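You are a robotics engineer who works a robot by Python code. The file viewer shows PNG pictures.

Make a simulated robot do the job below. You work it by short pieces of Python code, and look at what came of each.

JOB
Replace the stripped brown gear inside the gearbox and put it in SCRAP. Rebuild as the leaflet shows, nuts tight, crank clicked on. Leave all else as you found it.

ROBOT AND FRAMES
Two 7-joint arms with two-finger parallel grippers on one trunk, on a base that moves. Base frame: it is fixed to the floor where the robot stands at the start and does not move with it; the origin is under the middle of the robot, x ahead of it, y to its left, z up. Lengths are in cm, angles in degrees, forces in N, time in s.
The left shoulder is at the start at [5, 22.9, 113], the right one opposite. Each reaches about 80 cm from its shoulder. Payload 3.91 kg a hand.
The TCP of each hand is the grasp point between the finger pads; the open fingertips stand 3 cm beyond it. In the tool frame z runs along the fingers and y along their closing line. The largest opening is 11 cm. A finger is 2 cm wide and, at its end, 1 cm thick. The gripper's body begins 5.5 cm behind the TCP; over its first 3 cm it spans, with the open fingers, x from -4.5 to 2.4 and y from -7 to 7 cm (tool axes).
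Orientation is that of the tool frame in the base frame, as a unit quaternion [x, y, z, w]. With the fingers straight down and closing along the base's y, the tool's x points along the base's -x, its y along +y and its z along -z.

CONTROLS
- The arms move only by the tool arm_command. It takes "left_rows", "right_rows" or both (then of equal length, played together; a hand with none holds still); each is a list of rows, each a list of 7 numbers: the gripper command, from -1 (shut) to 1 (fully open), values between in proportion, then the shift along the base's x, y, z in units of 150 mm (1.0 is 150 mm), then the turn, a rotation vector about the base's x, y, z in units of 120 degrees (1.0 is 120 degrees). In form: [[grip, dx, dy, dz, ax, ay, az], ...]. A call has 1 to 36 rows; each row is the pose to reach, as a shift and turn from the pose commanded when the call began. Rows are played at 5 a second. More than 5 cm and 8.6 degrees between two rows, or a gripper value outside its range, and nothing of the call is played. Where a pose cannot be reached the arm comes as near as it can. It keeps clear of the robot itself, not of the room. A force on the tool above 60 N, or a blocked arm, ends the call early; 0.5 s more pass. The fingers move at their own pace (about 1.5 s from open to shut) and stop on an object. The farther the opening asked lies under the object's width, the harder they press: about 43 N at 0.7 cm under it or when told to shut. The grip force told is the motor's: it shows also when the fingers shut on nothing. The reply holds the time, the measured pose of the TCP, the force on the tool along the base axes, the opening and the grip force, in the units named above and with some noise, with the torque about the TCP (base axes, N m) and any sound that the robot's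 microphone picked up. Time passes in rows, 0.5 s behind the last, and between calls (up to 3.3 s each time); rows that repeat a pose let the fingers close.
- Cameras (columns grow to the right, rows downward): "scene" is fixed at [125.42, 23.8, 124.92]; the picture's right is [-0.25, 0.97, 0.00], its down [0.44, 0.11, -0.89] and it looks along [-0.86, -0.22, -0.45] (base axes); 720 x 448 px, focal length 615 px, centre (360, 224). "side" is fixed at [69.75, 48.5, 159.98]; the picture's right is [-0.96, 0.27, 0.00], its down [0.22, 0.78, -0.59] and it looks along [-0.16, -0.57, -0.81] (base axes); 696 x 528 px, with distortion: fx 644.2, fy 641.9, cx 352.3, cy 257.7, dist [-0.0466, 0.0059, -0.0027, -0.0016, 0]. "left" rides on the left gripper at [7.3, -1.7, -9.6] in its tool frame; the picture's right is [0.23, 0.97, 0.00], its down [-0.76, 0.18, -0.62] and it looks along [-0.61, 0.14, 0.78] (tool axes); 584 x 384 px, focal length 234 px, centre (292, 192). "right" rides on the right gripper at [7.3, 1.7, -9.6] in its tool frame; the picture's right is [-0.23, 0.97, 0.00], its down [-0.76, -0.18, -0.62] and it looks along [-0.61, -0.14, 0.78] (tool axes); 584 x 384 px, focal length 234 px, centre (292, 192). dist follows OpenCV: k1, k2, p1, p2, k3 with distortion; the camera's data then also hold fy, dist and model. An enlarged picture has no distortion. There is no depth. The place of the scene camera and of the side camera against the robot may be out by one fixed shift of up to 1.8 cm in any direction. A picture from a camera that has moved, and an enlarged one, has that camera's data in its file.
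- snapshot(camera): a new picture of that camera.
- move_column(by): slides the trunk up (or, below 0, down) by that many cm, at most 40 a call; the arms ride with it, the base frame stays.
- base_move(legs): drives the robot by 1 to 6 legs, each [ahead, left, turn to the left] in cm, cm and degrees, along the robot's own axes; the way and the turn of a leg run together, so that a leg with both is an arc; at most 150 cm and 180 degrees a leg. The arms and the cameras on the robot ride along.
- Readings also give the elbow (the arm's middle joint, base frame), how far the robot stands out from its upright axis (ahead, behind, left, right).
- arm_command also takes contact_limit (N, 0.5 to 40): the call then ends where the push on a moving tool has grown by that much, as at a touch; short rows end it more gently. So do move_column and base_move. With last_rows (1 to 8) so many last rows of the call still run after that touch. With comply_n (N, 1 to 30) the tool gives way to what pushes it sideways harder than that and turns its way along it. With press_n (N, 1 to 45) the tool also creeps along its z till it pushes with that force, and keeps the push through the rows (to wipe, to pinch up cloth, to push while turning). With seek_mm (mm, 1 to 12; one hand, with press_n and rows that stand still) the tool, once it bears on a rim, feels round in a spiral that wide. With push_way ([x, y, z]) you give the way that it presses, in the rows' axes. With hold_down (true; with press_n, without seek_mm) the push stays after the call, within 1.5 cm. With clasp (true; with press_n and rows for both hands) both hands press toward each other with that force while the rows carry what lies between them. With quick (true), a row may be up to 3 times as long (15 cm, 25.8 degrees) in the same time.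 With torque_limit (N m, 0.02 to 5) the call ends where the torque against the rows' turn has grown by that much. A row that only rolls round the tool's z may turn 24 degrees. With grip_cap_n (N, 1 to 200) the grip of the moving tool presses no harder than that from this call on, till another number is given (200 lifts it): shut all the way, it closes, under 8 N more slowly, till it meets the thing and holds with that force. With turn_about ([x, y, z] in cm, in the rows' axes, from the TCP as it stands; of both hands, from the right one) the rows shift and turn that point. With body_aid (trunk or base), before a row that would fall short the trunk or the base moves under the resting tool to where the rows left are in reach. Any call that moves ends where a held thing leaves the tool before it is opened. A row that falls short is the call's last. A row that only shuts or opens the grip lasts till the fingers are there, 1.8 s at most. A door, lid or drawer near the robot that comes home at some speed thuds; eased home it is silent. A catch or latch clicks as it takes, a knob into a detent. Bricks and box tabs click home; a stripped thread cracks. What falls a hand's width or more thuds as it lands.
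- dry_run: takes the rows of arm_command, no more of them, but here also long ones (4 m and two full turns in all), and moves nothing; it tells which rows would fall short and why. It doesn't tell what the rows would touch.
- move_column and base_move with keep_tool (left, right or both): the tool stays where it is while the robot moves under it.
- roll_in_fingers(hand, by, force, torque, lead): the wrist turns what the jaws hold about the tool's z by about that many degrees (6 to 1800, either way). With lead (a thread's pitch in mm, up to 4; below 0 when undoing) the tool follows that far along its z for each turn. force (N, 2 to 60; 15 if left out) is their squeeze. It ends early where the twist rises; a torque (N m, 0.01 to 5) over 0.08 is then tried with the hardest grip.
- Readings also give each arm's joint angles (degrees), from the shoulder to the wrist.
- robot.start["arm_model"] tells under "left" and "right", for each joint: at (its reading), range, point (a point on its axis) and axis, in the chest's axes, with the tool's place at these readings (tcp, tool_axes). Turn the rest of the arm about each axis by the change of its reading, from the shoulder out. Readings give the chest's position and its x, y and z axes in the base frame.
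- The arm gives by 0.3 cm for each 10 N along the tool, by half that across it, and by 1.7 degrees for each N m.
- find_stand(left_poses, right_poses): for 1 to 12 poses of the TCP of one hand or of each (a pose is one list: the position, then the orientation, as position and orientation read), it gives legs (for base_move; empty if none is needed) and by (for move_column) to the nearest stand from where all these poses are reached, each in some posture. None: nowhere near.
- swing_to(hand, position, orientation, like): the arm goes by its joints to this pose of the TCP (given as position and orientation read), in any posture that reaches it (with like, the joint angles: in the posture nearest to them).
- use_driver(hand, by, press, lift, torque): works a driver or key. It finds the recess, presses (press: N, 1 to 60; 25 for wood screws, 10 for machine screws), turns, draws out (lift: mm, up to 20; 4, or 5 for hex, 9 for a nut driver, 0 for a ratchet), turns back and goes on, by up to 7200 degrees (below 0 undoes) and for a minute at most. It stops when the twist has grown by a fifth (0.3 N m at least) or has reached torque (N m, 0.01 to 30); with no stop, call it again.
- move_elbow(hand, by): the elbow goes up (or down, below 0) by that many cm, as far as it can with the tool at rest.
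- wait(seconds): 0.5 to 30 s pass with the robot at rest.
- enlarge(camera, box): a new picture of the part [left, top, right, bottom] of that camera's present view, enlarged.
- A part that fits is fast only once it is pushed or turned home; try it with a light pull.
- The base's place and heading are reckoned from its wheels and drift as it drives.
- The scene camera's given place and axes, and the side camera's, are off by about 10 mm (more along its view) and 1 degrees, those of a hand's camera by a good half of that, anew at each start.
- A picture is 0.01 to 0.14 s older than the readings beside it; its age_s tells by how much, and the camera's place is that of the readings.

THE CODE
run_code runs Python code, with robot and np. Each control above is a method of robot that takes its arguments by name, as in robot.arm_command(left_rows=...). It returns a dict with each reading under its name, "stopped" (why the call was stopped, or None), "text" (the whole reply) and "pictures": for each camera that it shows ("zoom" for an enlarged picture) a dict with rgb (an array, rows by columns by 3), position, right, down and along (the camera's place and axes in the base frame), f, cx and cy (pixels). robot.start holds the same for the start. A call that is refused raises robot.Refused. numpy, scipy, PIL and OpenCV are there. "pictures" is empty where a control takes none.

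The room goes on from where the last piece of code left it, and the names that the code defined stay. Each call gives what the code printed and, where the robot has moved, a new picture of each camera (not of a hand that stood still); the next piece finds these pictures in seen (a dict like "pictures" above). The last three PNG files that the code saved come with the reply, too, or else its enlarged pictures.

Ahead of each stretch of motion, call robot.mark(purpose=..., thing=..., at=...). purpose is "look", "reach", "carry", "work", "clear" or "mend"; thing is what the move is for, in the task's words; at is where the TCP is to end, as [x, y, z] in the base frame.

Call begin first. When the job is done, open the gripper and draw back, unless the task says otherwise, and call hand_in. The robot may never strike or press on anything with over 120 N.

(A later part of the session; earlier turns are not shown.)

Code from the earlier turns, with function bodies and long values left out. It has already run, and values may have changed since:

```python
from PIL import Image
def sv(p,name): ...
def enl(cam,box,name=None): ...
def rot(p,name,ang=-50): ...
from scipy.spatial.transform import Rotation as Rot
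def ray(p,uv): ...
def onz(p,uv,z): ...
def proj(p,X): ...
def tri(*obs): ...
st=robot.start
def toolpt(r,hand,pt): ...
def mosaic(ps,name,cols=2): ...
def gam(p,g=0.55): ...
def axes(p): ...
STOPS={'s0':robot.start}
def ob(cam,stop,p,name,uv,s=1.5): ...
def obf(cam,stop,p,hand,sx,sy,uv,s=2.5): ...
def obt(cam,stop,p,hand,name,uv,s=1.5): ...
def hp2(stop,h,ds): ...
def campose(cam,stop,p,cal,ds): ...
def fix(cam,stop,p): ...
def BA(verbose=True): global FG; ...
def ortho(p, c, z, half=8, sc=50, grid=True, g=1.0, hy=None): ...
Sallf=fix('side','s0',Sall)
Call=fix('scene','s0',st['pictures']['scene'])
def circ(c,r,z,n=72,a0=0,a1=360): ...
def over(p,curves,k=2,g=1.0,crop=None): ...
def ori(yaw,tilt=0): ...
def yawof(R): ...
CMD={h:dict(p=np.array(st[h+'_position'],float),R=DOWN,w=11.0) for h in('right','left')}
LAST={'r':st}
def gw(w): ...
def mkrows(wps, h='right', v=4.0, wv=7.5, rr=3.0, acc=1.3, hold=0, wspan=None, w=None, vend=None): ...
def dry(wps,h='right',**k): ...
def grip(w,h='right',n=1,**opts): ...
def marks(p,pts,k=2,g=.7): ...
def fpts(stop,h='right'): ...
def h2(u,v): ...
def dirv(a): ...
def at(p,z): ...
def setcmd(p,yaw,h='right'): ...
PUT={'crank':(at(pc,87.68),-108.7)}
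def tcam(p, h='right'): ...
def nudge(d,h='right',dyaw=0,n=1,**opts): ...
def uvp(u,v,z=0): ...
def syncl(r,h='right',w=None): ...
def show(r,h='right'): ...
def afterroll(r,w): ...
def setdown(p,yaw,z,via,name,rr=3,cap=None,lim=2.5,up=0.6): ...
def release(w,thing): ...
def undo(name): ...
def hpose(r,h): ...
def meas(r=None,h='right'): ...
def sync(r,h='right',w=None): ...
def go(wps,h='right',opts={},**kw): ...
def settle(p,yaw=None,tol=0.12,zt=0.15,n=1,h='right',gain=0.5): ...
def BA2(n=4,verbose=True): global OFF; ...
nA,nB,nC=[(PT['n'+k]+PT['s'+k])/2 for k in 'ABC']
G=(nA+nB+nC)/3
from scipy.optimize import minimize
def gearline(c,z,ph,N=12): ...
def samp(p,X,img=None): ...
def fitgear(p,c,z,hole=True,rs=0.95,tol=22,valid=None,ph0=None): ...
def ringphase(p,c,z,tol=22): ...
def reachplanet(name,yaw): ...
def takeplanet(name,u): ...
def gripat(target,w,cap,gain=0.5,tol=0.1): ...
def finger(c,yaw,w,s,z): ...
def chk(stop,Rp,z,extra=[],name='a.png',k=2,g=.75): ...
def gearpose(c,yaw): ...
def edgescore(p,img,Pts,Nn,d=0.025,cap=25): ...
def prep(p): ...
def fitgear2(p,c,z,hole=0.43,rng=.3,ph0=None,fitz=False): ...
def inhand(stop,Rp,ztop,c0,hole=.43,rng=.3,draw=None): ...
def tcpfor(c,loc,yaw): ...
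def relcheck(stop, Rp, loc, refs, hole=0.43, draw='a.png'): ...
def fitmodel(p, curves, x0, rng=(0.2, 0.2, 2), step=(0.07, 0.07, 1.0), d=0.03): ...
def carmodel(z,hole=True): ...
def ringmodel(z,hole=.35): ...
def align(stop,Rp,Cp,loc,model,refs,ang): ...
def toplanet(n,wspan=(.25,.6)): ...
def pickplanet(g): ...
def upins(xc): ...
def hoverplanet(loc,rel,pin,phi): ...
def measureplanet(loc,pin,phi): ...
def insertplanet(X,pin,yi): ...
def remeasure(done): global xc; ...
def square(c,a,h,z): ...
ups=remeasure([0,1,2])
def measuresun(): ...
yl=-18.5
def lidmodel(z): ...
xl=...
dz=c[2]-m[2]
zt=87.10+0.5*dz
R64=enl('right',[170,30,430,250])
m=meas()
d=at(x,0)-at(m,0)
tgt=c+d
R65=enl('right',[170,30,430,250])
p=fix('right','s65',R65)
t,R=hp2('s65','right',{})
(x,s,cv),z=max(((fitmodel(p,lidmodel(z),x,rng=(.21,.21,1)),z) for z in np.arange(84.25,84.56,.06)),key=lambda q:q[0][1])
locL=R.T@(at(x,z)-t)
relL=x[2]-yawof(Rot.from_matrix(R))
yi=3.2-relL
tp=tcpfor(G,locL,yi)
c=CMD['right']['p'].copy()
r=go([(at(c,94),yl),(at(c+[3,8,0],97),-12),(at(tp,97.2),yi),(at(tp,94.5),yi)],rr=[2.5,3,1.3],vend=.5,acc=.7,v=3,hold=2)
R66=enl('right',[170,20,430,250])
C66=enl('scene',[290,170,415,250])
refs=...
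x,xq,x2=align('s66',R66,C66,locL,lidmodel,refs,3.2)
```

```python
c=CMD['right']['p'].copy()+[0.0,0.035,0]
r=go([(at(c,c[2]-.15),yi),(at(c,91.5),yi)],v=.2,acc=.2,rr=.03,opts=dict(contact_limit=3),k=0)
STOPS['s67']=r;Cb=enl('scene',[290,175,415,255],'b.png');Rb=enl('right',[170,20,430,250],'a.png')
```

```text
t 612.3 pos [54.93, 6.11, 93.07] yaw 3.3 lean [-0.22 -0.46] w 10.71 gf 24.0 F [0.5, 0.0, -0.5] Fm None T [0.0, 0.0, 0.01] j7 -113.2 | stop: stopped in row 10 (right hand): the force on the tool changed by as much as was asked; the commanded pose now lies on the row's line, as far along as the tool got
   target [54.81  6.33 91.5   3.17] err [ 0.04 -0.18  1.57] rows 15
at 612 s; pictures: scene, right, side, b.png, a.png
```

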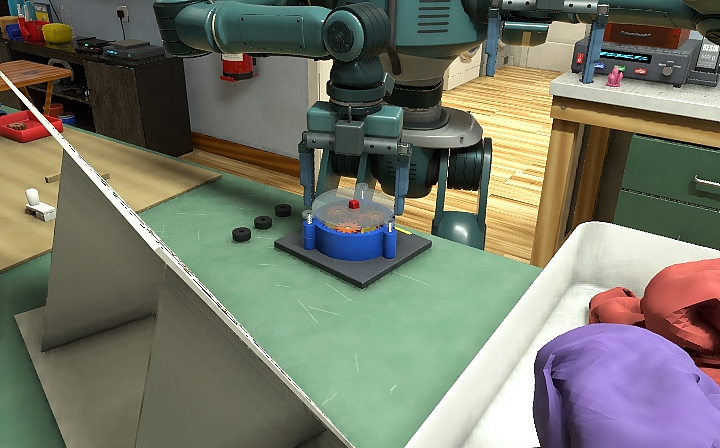

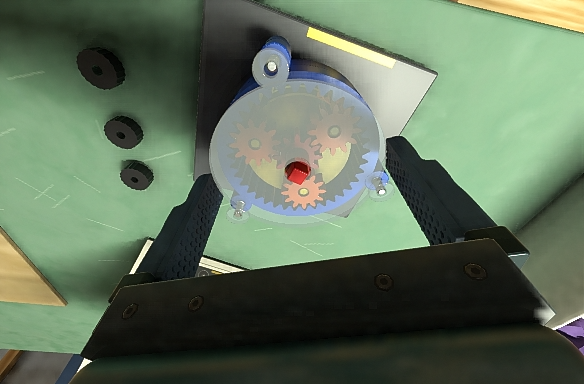

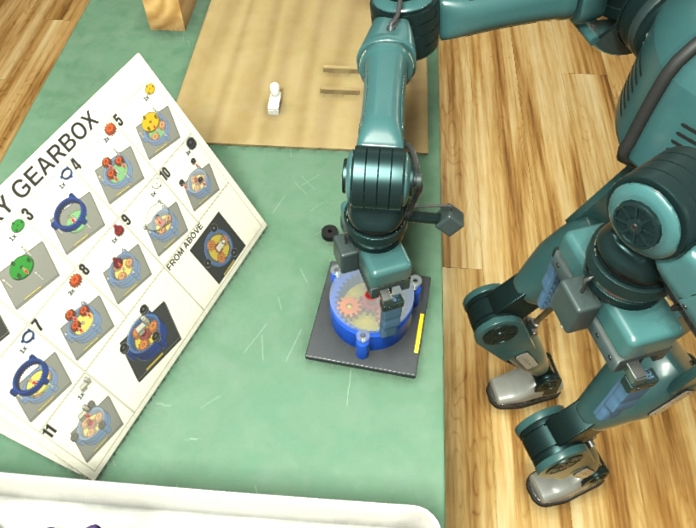

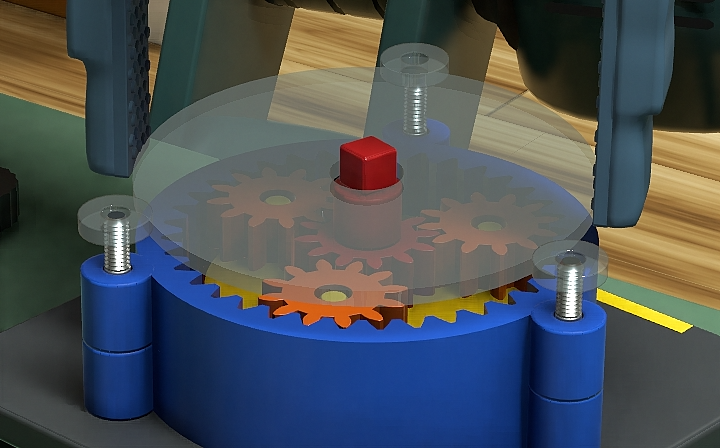

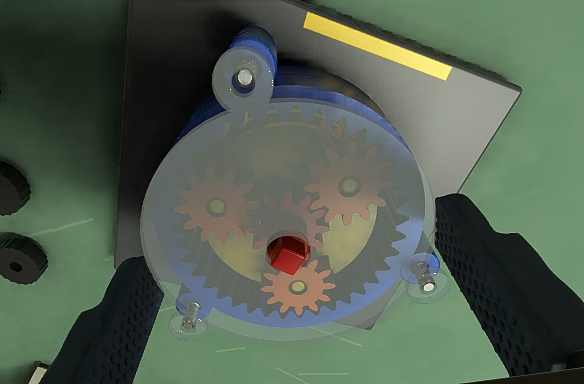

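```python
x,xq,x2=align('s67',Rb,Cb,locL,lidmodel,refs,3.2)
```

```text
hand [54.85  6.12  3.37] 0.43 [-0.01 -0.01  2.73]
ref [54.84  6.14  3.11] 0.52 off [ 0.01 -0.02]
scene [55.07  6.31  3.43] 0.23 off [0.22 0.01]
at 612 s; pictures: a.png, b.png
```

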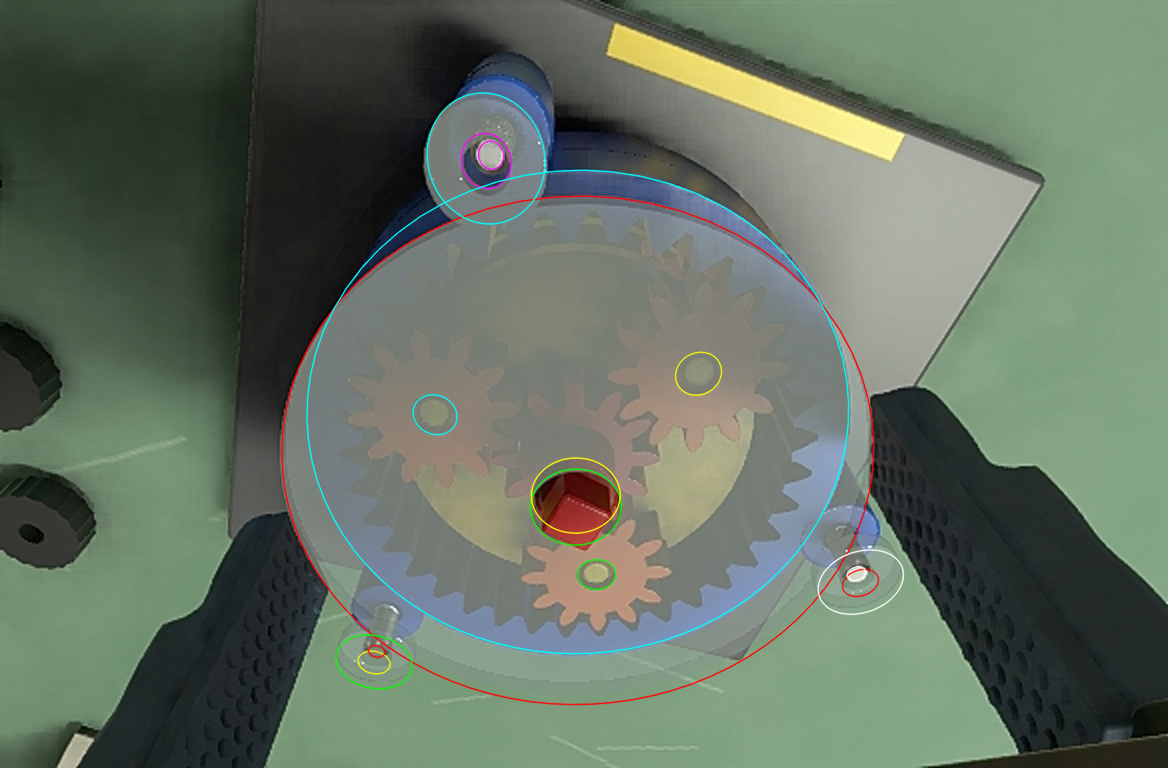

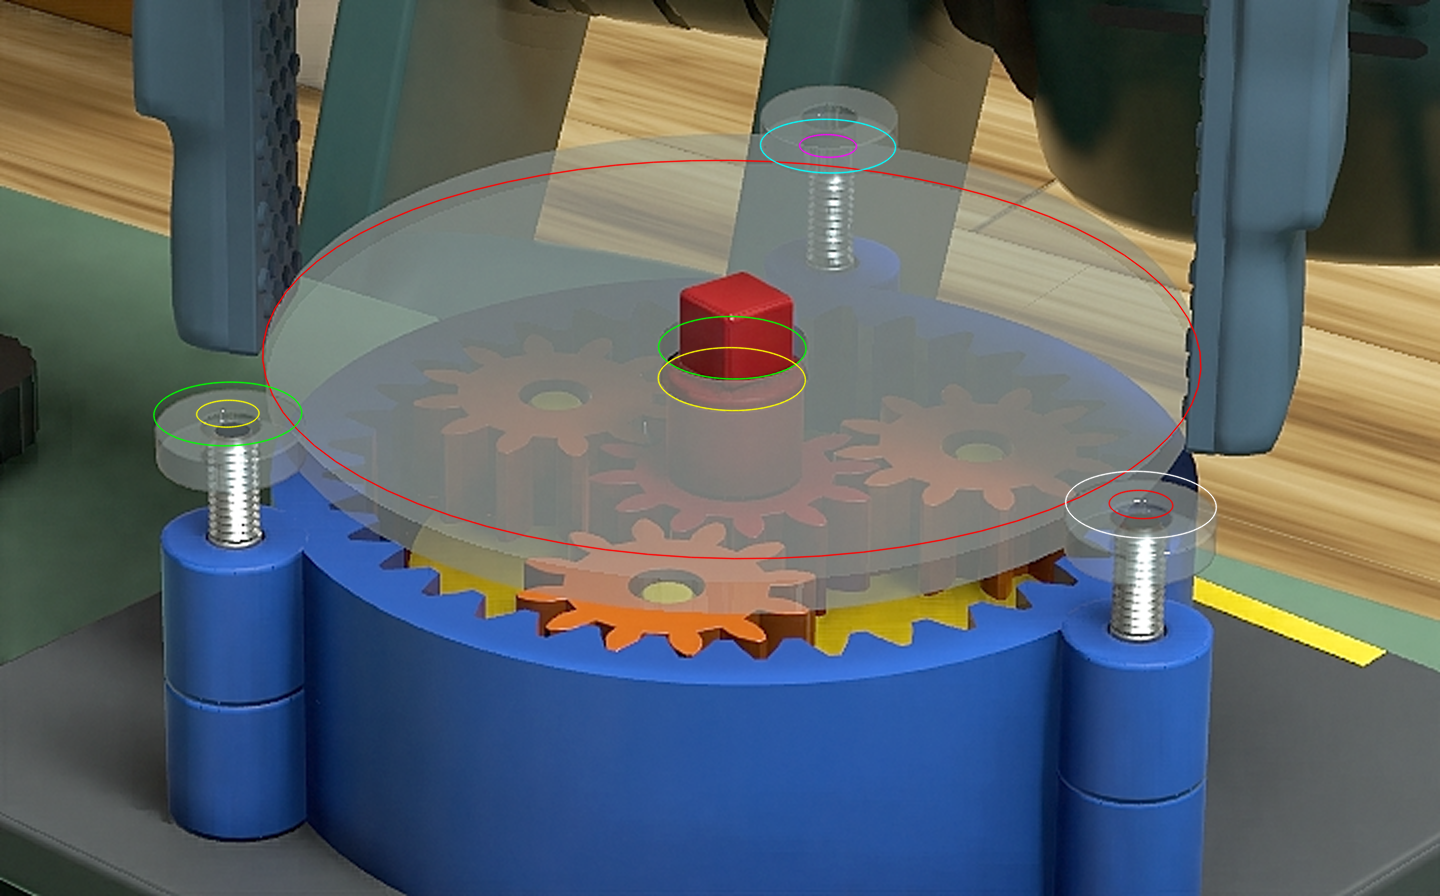

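```python
def fit6(ps,curves,x0,free=(0,1,2,3,4,5),d=.02,starts=((0,0),)):
    imgs=[prep(p) for p in ps];S=[];N=[]
    for cx,cy,r_,z in curves:
        h=circ((0,0),1,0,int(max(50,25*r_)))[:-1,:2];S.append(np.c_[h*r_+[cx,cy],np.full(len(h),z)]);N.append(np.c_[h,np.zeros(len(h))])
    S=np.vstack(S);N=np.vstack(N);sc_=np.array([1,1,1,12,12,12.]);x0=np.array(x0,float);free=list(free)
    def full(u): x=x0.copy();x[free]+=u*sc_[free];return x
    def RR(x): return Rot.from_euler('ZYX',x[3:],degrees=True).as_matrix()
    def sc(u,d):
        x=full(u);R=RR(x);return -np.mean([edgescore(p,i,S@R.T+x[:3],N@R.T,d).mean() for p,i in zip(ps,imgs)])
    res=[];rng=np.random.default_rng(0)
    for k in range(10):
        u=rng.normal(0,.05,len(free))*(k>0)
        for dd in(.06,d): 
            s=minimize(lambda u:sc(u,dd),u,method='Nelder-Mead',options=dict(initial_simplex=np.vstack([u,u+np.eye(len(u))*.04]),xatol=1e-3,fatol=1e-5));u=s.x
        res.append((s.fun,u))
    f,u=min(res,key=lambda q:q[0]);x=full(u);R=RR(x)
    return x,round(-f,3),[circ((cx,cy),r_,z)@R.T+x[:3] for cx,cy,r_,z in curves],R
lid6=[(0,0,5.4,0),(0,0,5.4,-.4),(0,0,.85,0),(0,0,.85,-.4)]
for a in(180,60,-60): lid6+=[(*(6*dirv(a))[:2],.83,0),(*(6*dirv(a))[:2],.83,-.4),(*(6*dirv(a))[:2],.35,0)]
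def lidpose(k,Rp,Cp,x0):
    p=fix('right',k,Rp);xq,sq,_=fitmodel(p,*refs,rng=(.21,.21,0));p['position']=p['position']-at(xq-G,0);pc_=fix('scene',k,Cp)
    x,s,cv,R=fit6([p,pc_],lid6,x0);print(x,s,'centre off',x[:2]-G[:2])
    for nm,a,n in(('B',180,nB),('C',60,nC),('A',-60,nA)):
        e=R@(6*dirv(a)+[0,0,-.4])+x[:3];print(nm,'ear bottom z %.2f'%e[2],'off',(e-n)[:2])
    Image.fromarray(over(p,cv,k=2,g=.8)).save('a.png');Image.fromarray(over(pc_,cv,k=2,g=.9)).save('b.png');return x
xL=lidpose('s67',Rb,Cb,(54.86,6.27,90.38,3.3,3.0,0))
Z=enl('scene',[338,190,372,222],'c.png')
```

```text
[54.89  6.28 90.29  3.3   3.55 -0.11] 0.476 centre off [ 0.05 -0.02]
B ear bottom z 90.26 off [ 0.03 -0.03]
C ear bottom z 89.69 off [ 0.01 -0.02]
A ear bottom z 89.71 off [ 0.02 -0.01]
at 612 s; pictures: a.png, b.png, c.png
```

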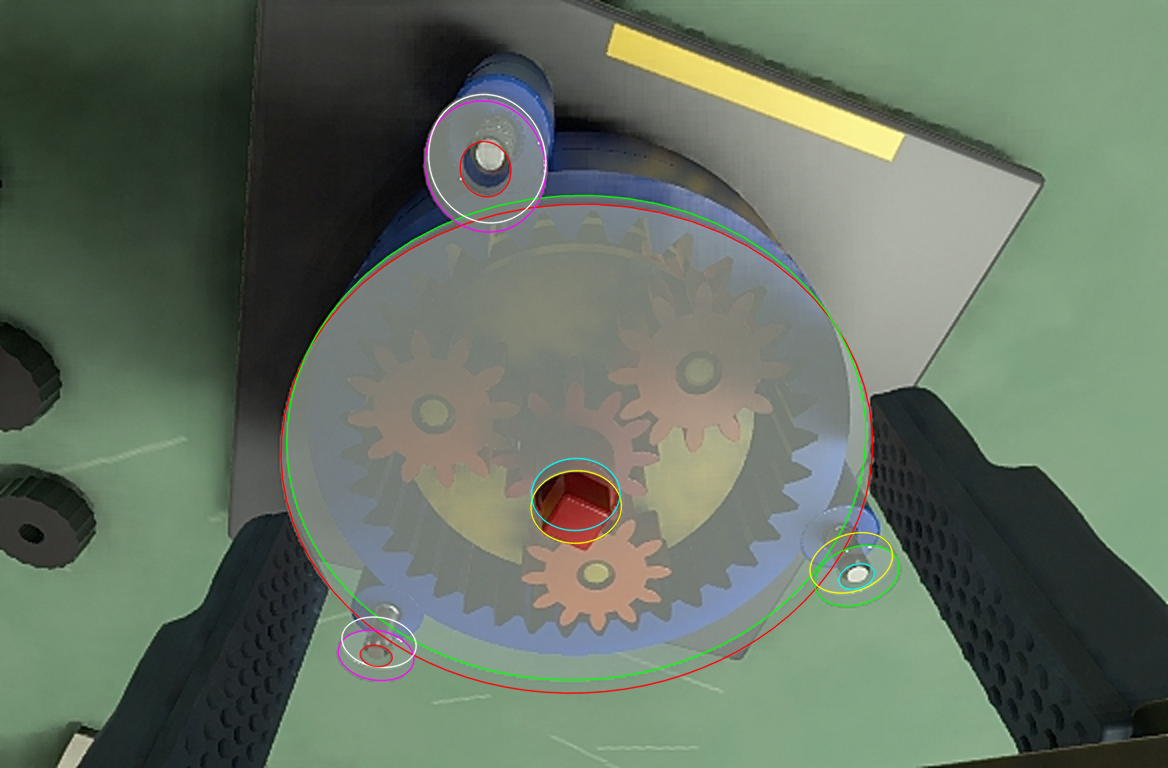

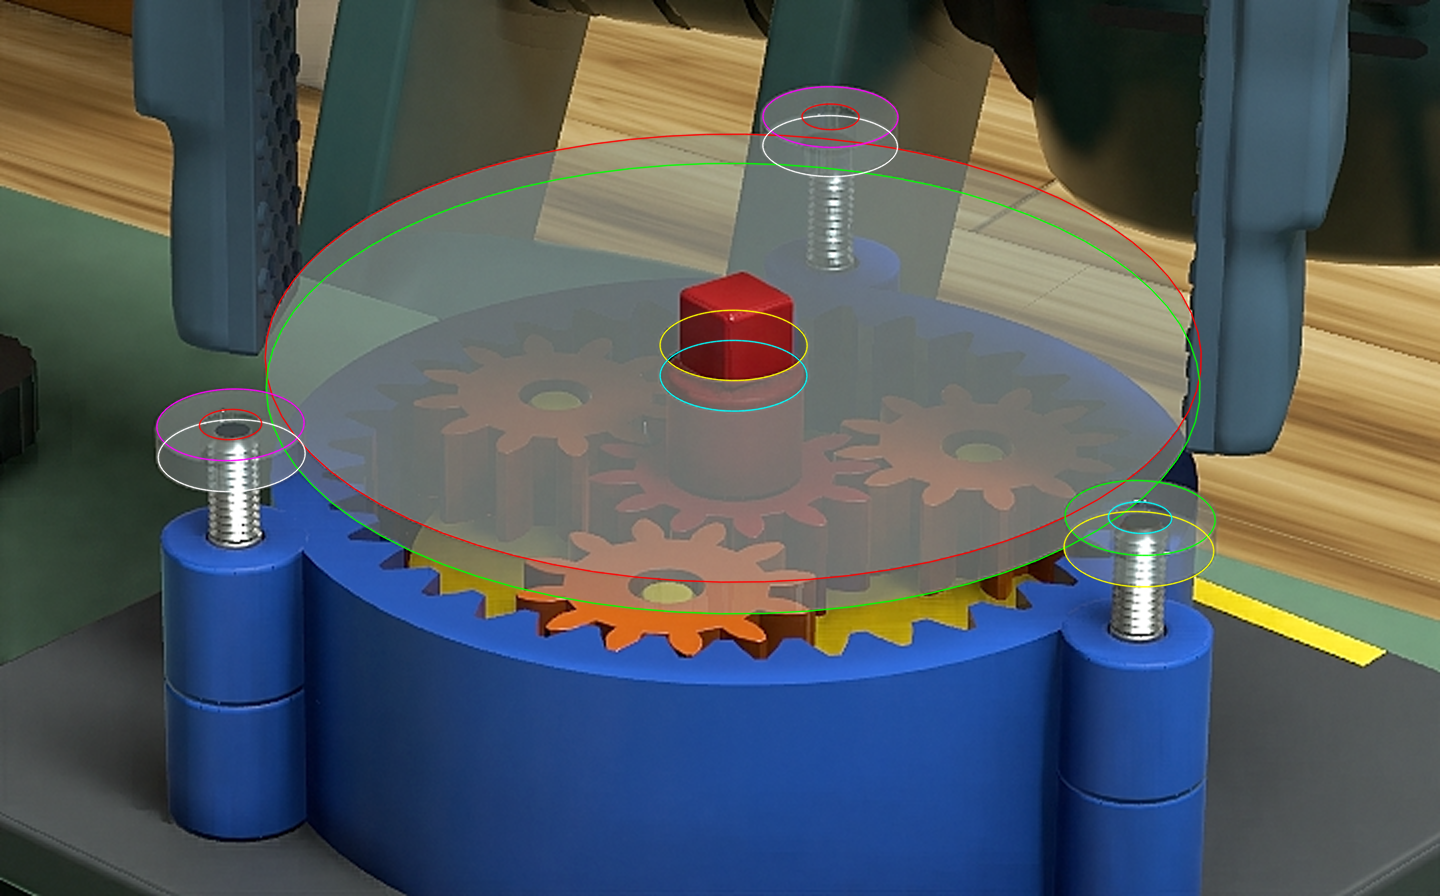

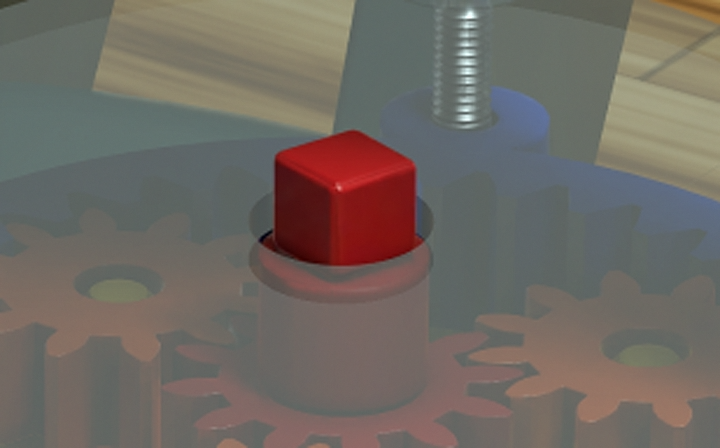

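```python
setcmd((54.81,6.33,93.07),yi)
c=CMD['right']['p'].copy()
r=go([(c+[-0.08,0,0.04],yi),(at(c+[-0.08,0,0],91.5),yi)],v=.15,acc=.08,vend=.15,rr=.02,opts=dict(contact_limit=4),k=0)
STOPS['s68']=r;Cb=enl('scene',[290,175,415,255],'b.png');Rb=enl('right',[170,20,430,250],'a.png')
```

```text
t 615.3 pos [54.81, 6.3, 91.82] yaw 3.3 lean [-0.22 -0.35] w 10.71 gf 23.5 F [1.2, -0.2, 1.1] Fm None T [0.06, 0.0, -0.01] j7 -113.2 | stop: stopped in row 12 (right hand): the force on the tool changed by as much as was asked; the commanded pose now lies on the row's line, as far along as the tool got
   target [54.73  6.33 91.5   3.17] err [0.   0.01 0.32] rows 12
at 615 s; pictures: scene, right, side, b.png, a.png
```

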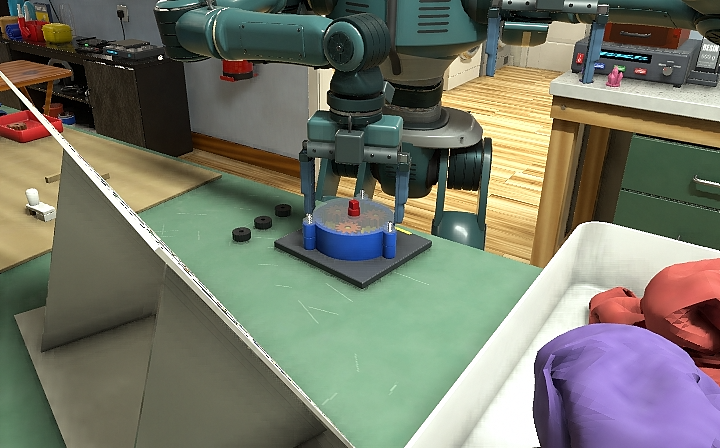

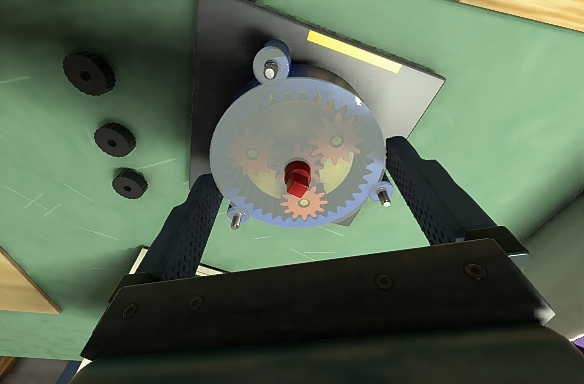

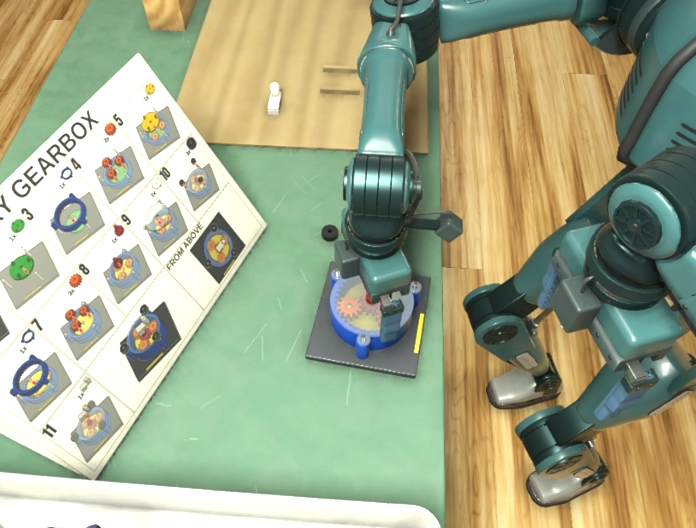

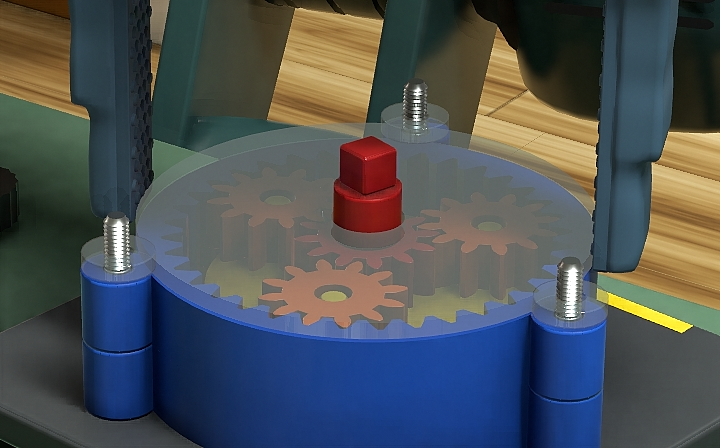

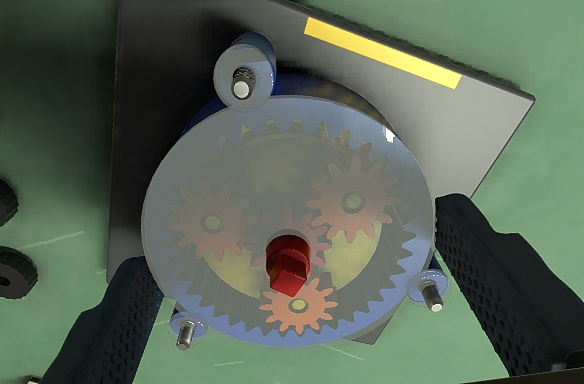

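```python
release(11,'lid')
c=CMD['right']['p'].copy()
r=go([(at(c-0.5*dirv(yi),92.8),yi)],v=.5,acc=.35,vend=.5,opts=dict(contact_limit=4))
NP={'nutA':PUT['nutA'][0].copy(),'nutB':PUT['nutB'][0].copy(),'nutC':PUT['nutC'][0]+[.07,.03,0]}
def nutmodel(z): return [(0,0,1.18,z),(0,0,.3,z)]
def tonut(n,wspan=(.15,.55)):
    p0=NP[n]; y0=CMD['right']['yaw']
    robot.mark(purpose='reach',thing='nut',at=at(p0,87.25).tolist())
    c=CMD['right']['p'].copy()
    r=go([(at(c,97),y0),(at(p0,95),-18.7),(at(p0,88.8),-18.7)],rr=[1.8,2.4],vend=.6,w=3.7,wspan=wspan,hold=1,opts=dict(grip_cap_n=200))
    k='p%d'%len(STOPS);STOPS[k]=r;Rp=enl('right',[240,110,360,200]);p=fix('right',k,Rp)
    x,s,cv=fitmodel(p,nutmodel(85.22),(p0[0],p0[1],0),rng=(.28,.28,0));print(x,s,at(x,0)-at(meas(),0))
    Image.fromarray(over(p,cv,k=1,g=.55)).save('a.png');return x
xn=tonut('nutA')
Cl=enl('scene',[295,175,415,250]);q=fix('scene','s68',Cl)
Image.fromarray(over(q,[circ(G,5.4,88.68,360),circ(G,5.4,89.08,360)]+[circ(c_,.83,89.08) for c_ in(nA,nB,nC)],k=2,g=.85)).save('b.png')
print('basket corner',tri((Call,(583,224)),(Sallf,(428,509))))
X,_=tri((Call,(583,224)),(Sallf,(428,509)));print([onz(Sallf,u,X[2]) for u in((400,503),(300,495),(200,488),(100,480))])
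```

```text
t 615.6 pos [54.81, 6.31, 91.82] yaw 3.3 lean [-0.22 -0.35] w 10.99 gf 0.1 F [0.7, -0.5, 0.5] Fm [0.14, -0.11, 0.43] T [0.01, 0.0, 0.01] j7 -113.2 | stop: None
t 616.6 pos [54.35, 6.31, 92.76] yaw 2.9 lean [ 0.01 -0.34] w 10.99 gf 0.0 F [-0.1, 0.4, 0.3] Fm None T [0.01, 0.0, 0.0] j7 -111.4 | stop: None
   target [54.23  6.31 92.8   3.17] err [ 0.04  0.04 -0.04] rows 3
t 619.1 pos [56.65, -9.1, 88.83] yaw -18.9 lean [-0.26 -0.19] w 3.69 gf 0.0 F [-0.4, 0.0, 0.2] Fm None T [0.03, 0.01, 0.0] j7 -103.4 | stop: None
   target [ 56.59  -8.96  88.8  -18.7 ] err [-0.02 -0.1   0.03] rows 12
[56.66 -9.05 -2.05] 0.5 [0.09 0.01 0.  ]
basket corner (array([57.25, 34.46, 92.46]), [0.38, 0.38])
[array([59.95, 33.51, 92.46]), array([69.71, 29.98, 92.46]), array([79.61, 26.5 , 92.46]), array([89.62, 22.88, 92.46])]
at 619 s; pictures: scene, right, side, a.png, b.png
```

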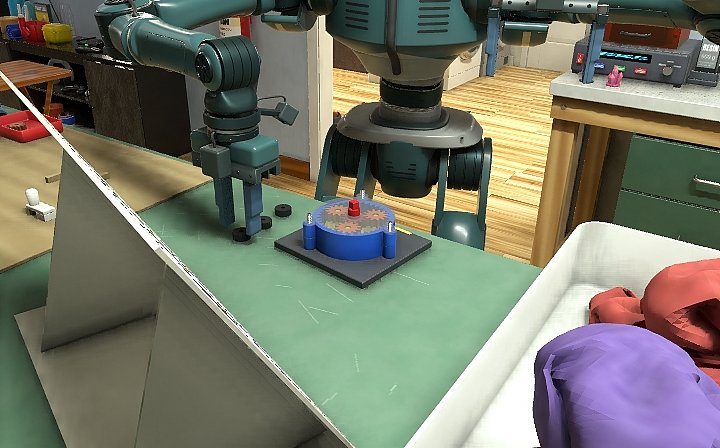

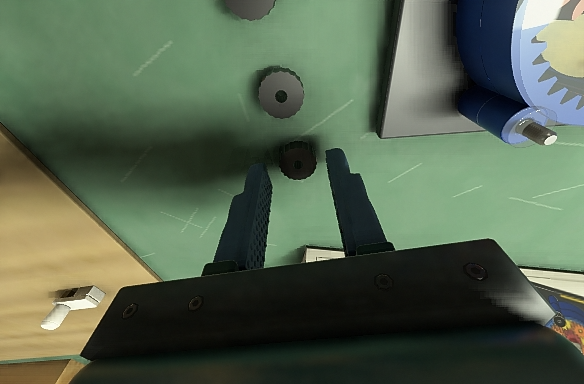

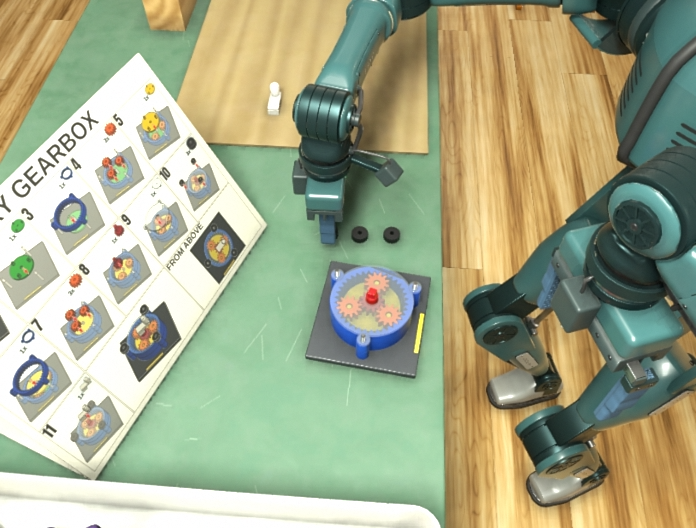

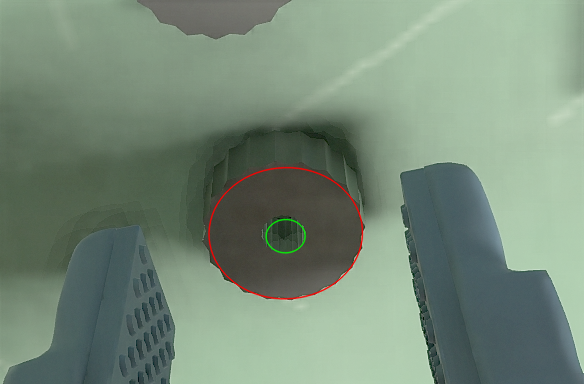

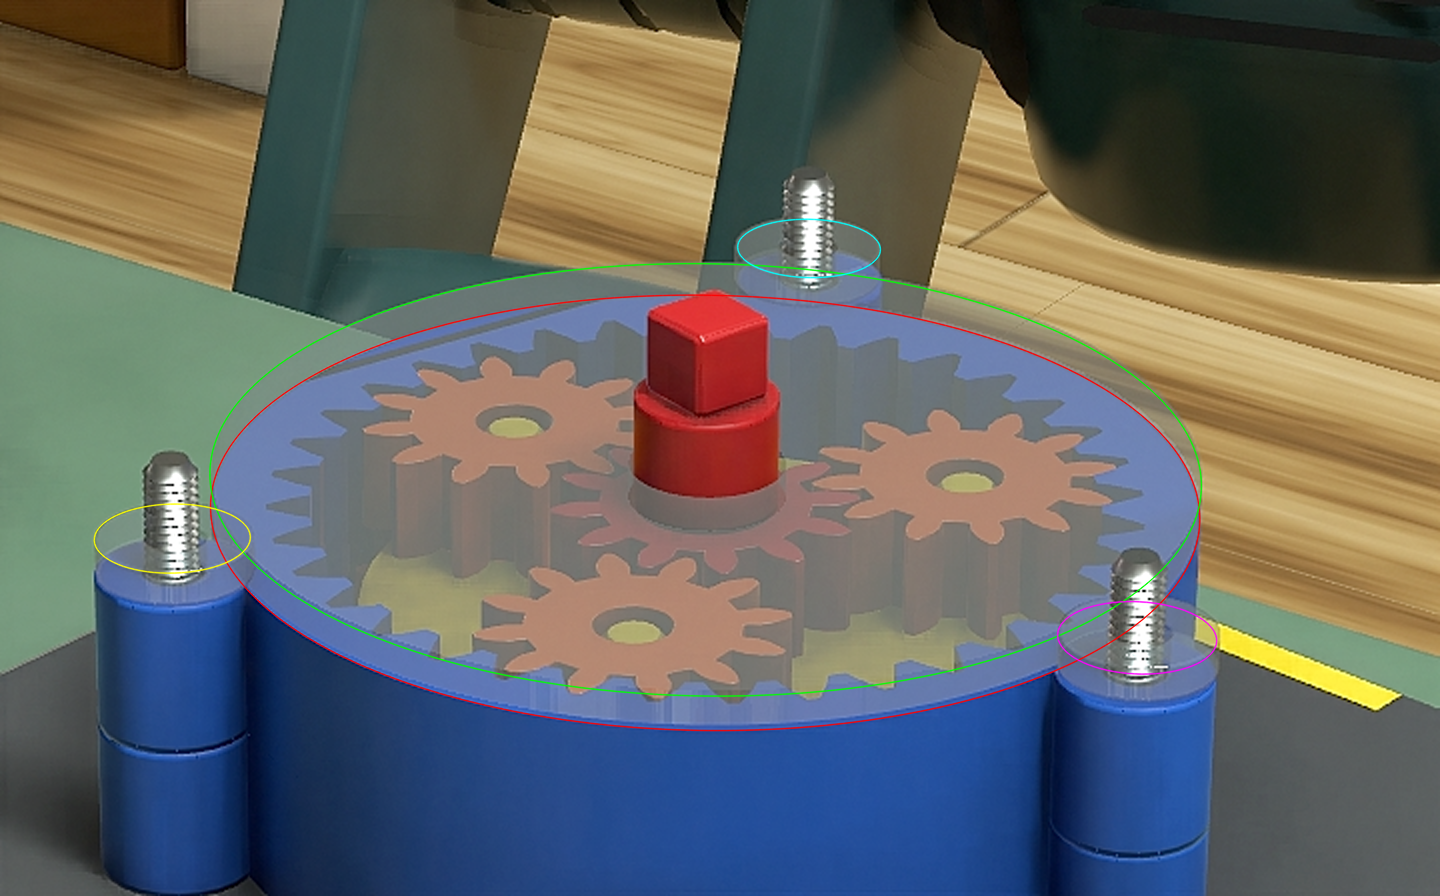

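```python
def nutmodel(z): return [(0,0,1.21,z),(0,0,.31,z)]
def picknut(xn):
    d=at(xn,0)-at(meas(),0); c=CMD['right']['p'].copy()
    r=go([(at(c+0.5*d,87.3),-18.7)],v=.6,acc=.5,vend=.35)
    r=grip(1.5,grip_cap_n=18); assert 2.2<r['right_width']<2.55
    k='p%d'%len(STOPS);STOPS[k]=r;Rp=enl('right',[240,125,360,215]);p=fix('right',k,Rp);t,R=hp2(k,'right',{})
    x,s,cv=fitmodel(p,nutmodel(85.24),xn,rng=(.21,.21,0));loc=R.T@(at(x,85.24)-t);print('in hand',loc,s);loc[1]=0
    return loc
def hovernut(loc,stud,yi=10):
    tp=tcpfor(stud,loc,yi); robot.mark(purpose='carry',thing='nut',at=at(tp,92.85).tolist())
    c=CMD['right']['p'].copy()
    r=go([(at(c,96),-18.7),(at(tp,97),yi),(at(tp,93.75),yi)],rr=[3,1.5],vend=.5,hold=2)
def measurenut(loc,stud):
    r=LAST['r'];k='p%d'%len(STOPS);STOPS[k]=r
    pc0=fix('scene',k,st['pictures']['scene']);u,v=proj(pc0,at(stud,90.5));u,v=int(u),int(v)
    Rp=enl('right',[240,125,360,215]);Rw=enl('right',[130,0,460,260]);Cp=enl('scene',[u-45,v-28,u+45,v+28])
    t,R=hp2(k,'right',{});top=t+R@loc
    pw=fix('right',k,Rw);xq,sq,cvr=fitmodel(pw,[(0,0,5.4,89.08)]+[(*(c_-G)[:2],.43,88.63) for c_,_ in ups]+[(0,0,.8,89.95)],(G[0],G[1],0),rng=(.21,.21,0))
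    e=at(G,0)+Rot.from_euler('z',xq[2],degrees=True).apply(at(stud-G,0))*0+at(xq,0)-2*at(G,0)
    p=fix('right',k,Rp);x,s,cv=fitmodel(p,nutmodel(top[2]),(top[0],top[1],0),rng=(.14,.14,0))
    p2=dict(p);p2['position']=p['position']-e
    pc_=fix('scene',k,Cp);x2,s2,cv2_=fitmodel(pc_,nutmodel(top[2]),(x[0]-e[0],x[1]-e[1],0),rng=(.28,.21,0))
    X,err=tri((p2,proj(p,at(x,top[2]))),(pc_,proj(pc_,at(x2,top[2]))))
    print('ref',e,sq,'hand',x,s,'scene',x2,s2,'\n stereo',X,err,'assumed z',round(top[2],2),'OFF',(X-stud)[:2])
    mosaic([over(p,cv,k=1,g=.55),over(pw,cvr,k=1,g=.8)],'a.png');Image.fromarray(over(pc_,[circ(X,1.21,X[2]),circ(X,.31,X[2]),circ(stud,.18,90.02)],k=1,g=.7)).save('b.png')
    return X
loc=picknut(xn); hovernut(loc,nA); X=measurenut(loc,nA)
```

```text
t 620.2 pos [56.77, -9.07, 87.28] yaw -18.9 lean [-0.26 -0.19] w 3.69 gf 0.0 F [-0.6, 0.5, 0.1] Fm None T [0.02, -0.02, 0.01] j7 -103.6 | stop: None
   target [ 56.63  -8.99  87.3  -18.7 ] err [ 0.06 -0.04 -0.02] rows 4
t 621.4 pos [56.77, -9.06, 87.26] yaw -18.9 lean [-0.26 -0.19] w 2.4 gf 16.1 F [-0.8, 0.7, -0.3] Fm [-0.14, 0.17, -0.15] T [0.0, -0.02, -0.02] j7 -103.6 | stop: None
in hand [ 0.02 -0.02  2.02] 0.62
t 624.1 pos [58.13, 1.23, 93.67] yaw 9.6 lean [ 0.14 -0.33] w 2.4 gf 15.6 F [-0.6, -0.2, -1.4] Fm [-0.1, -0.54, -0.01] T [0.01, 0.0, -0.01] j7 -127.1 | stop: None
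   target [58.16  1.28 93.75 10.  ] err [-0.11 -0.01 -0.08] rows 13
ref [-0.11 -0.03  0.  ] 0.58 hand [58.05  1.24 -1.98] 0.76 scene [58.01  1.22 -1.78] 0.8 
 stereo [58.12  1.27 91.7 ] [0.0, 0.0] assumed z 91.65 OFF [-0.01 -0.01]
at 624 s; pictures: scene, right, side, a.png, b.png
```

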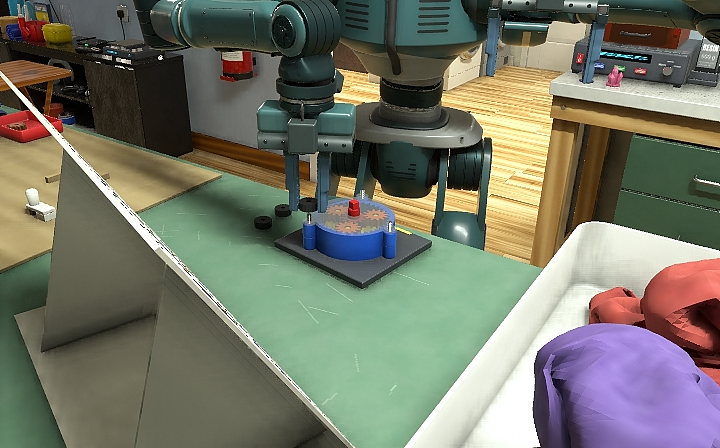

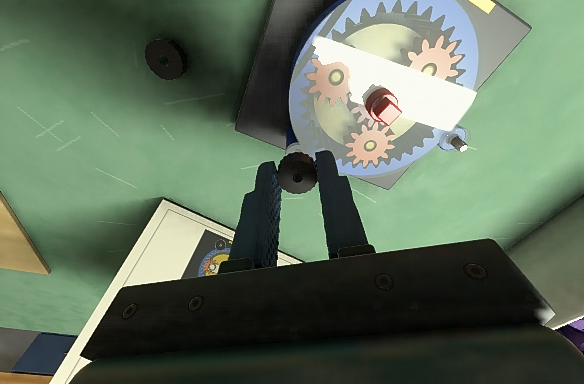

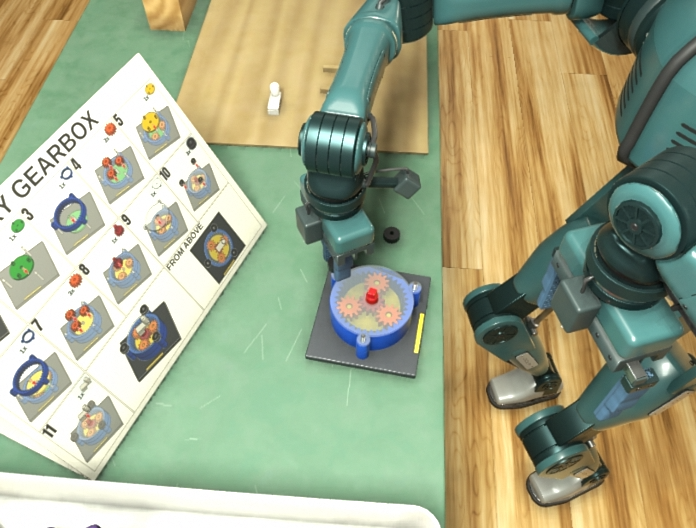

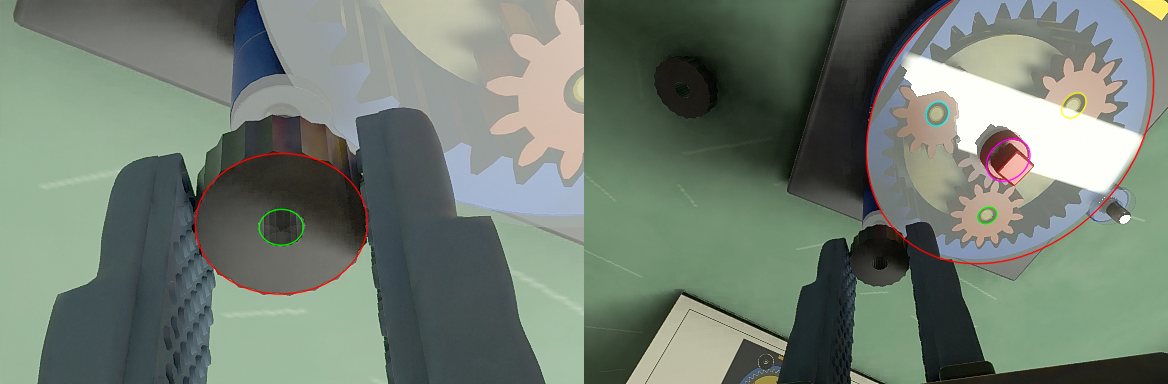

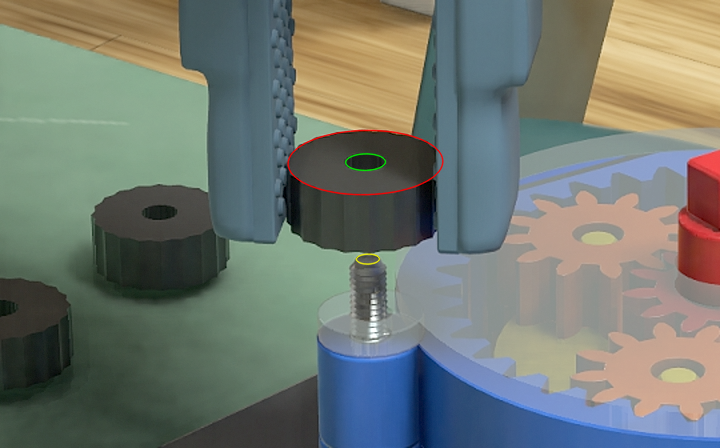

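```python
import inspect
c=CMD['right']['p'].copy()
robot.mark(purpose='carry',thing='nut',at=at(c,92.8).tolist())
r=go([(at(c,92.6),10)],v=.25,acc=.25,vend=.15,opts=dict(contact_limit=3))
print(r['text'][-400:])
enl('right',[220,100,380,220],'a.png');enl('scene',[295,175,415,250],'b.png');enl('side',[313,252,429,368],'c.png')
```

```text
t 625.8 pos [58.15, 1.28, 92.79] yaw 9.5 lean [ 0.13 -0.22] w 2.4 gf 15.6 F [0.2, 0.1, 0.4] Fm None T [0.05, -0.03, 0.02] j7 -127.2 | stop: stopped in row 5 (right hand): the force on the tool changed by as much as was asked; the commanded pose now lies on the row's line, as far along as the tool got
   target [58.12  1.28 92.6  10.  ] err [-0.05  0.04  0.19] rows 5
0, -40.0]
trunk travel left (down, up): [-35.2, 15.1]
robot x, y, heading: [7.07, 3.68, -0.0]
stands out: [55.8, 29.5, 54.7, 34.6]
chest position: [7.07, 4.09, 113.21]
chest axes: [[1.0, 0.0001, 0.0], [-0.0001, 1.0, 0.0], [0.0, 0.0, 1.0]]
stopped in row 5 (right hand): the force on the tool changed by as much as was asked; the commanded pose now lies on the row's line, as far along as the tool got
at 626 s; pictures: scene, right, side, a.png, b.png, c.png
```

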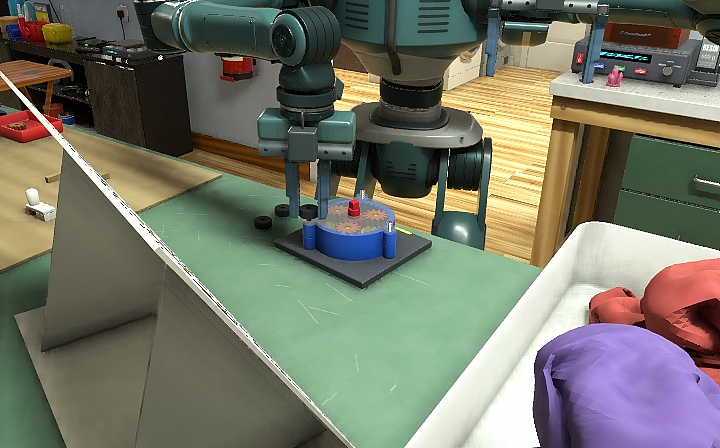

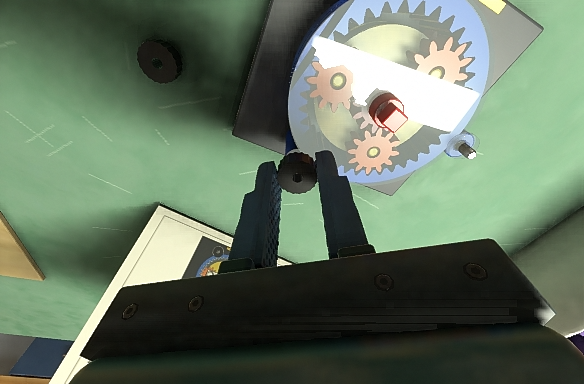

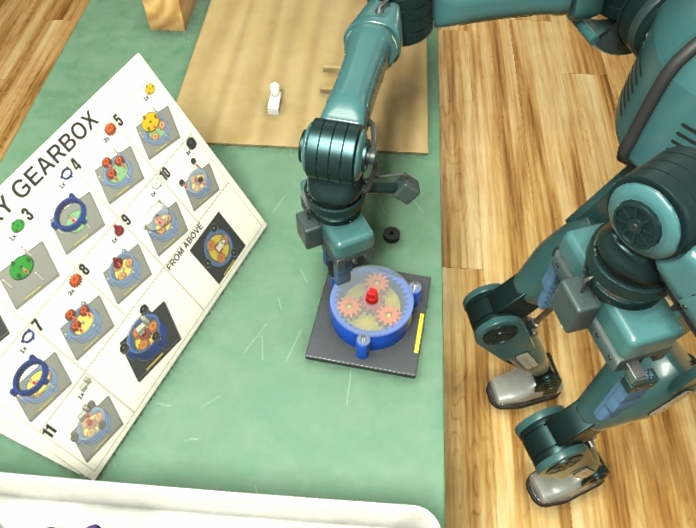

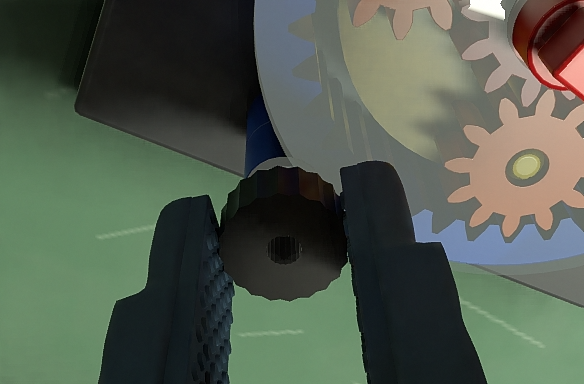

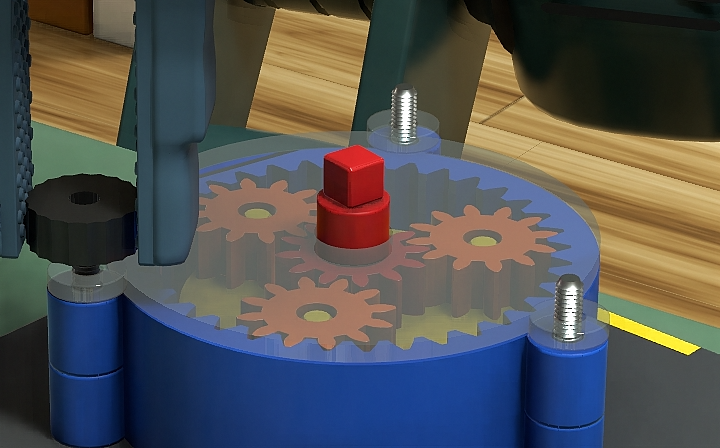

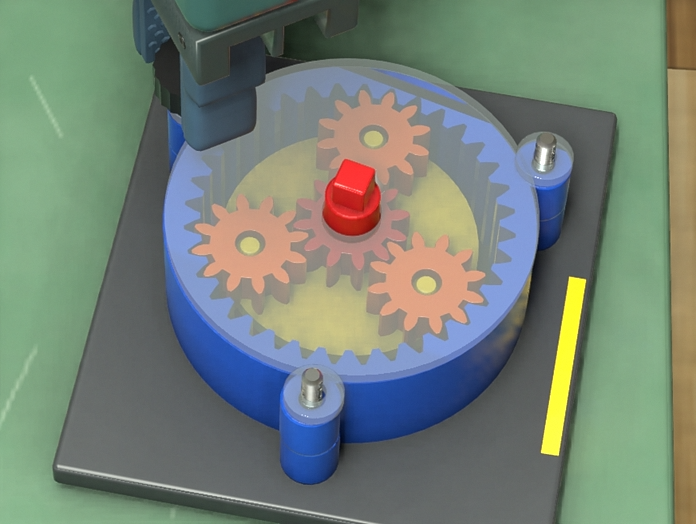

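```python
robot.mark(purpose='work',thing='nut',at=at(nA,92.4).tolist())
r=robot.roll_in_fingers(hand='right',by=1800,lead=1.0,force=15,torque=0.4);show(r);afterroll(r,r['right_width'])
print(CMD['right'])
enl('right',[220,100,380,220],'a.png');enl('scene',[285,185,345,245],'b.png');enl('side',[313,252,429,368],'c.png')
```

```text
t 686.8 pos [58.16, 1.33, 92.49] yaw 88.7 lean [-0.   -0.16] w 3.77 gf 0.0 F [0.6, 0.3, -0.8] Fm [0.0, -0.02, 0.07] T [-0.01, 0.0, -0.03] j7 153.2 | stop: None
   > fingers rolled: 1180.0
   > strokes: 7
{'p': array([58.08,  1.37, 92.49]), 'R': Rotation.from_matrix(array([[-0.02, -1.  ,  0.  ],
                            [-1.  ,  0.02, -0.  ],
                            [ 0.  ,  0.  , -1.  ]])), 'w': 3.77, 'yaw': np.float64(-271.2965933747305)}
at 687 s; pictures: scene, right, side, a.png, b.png, c.png
```

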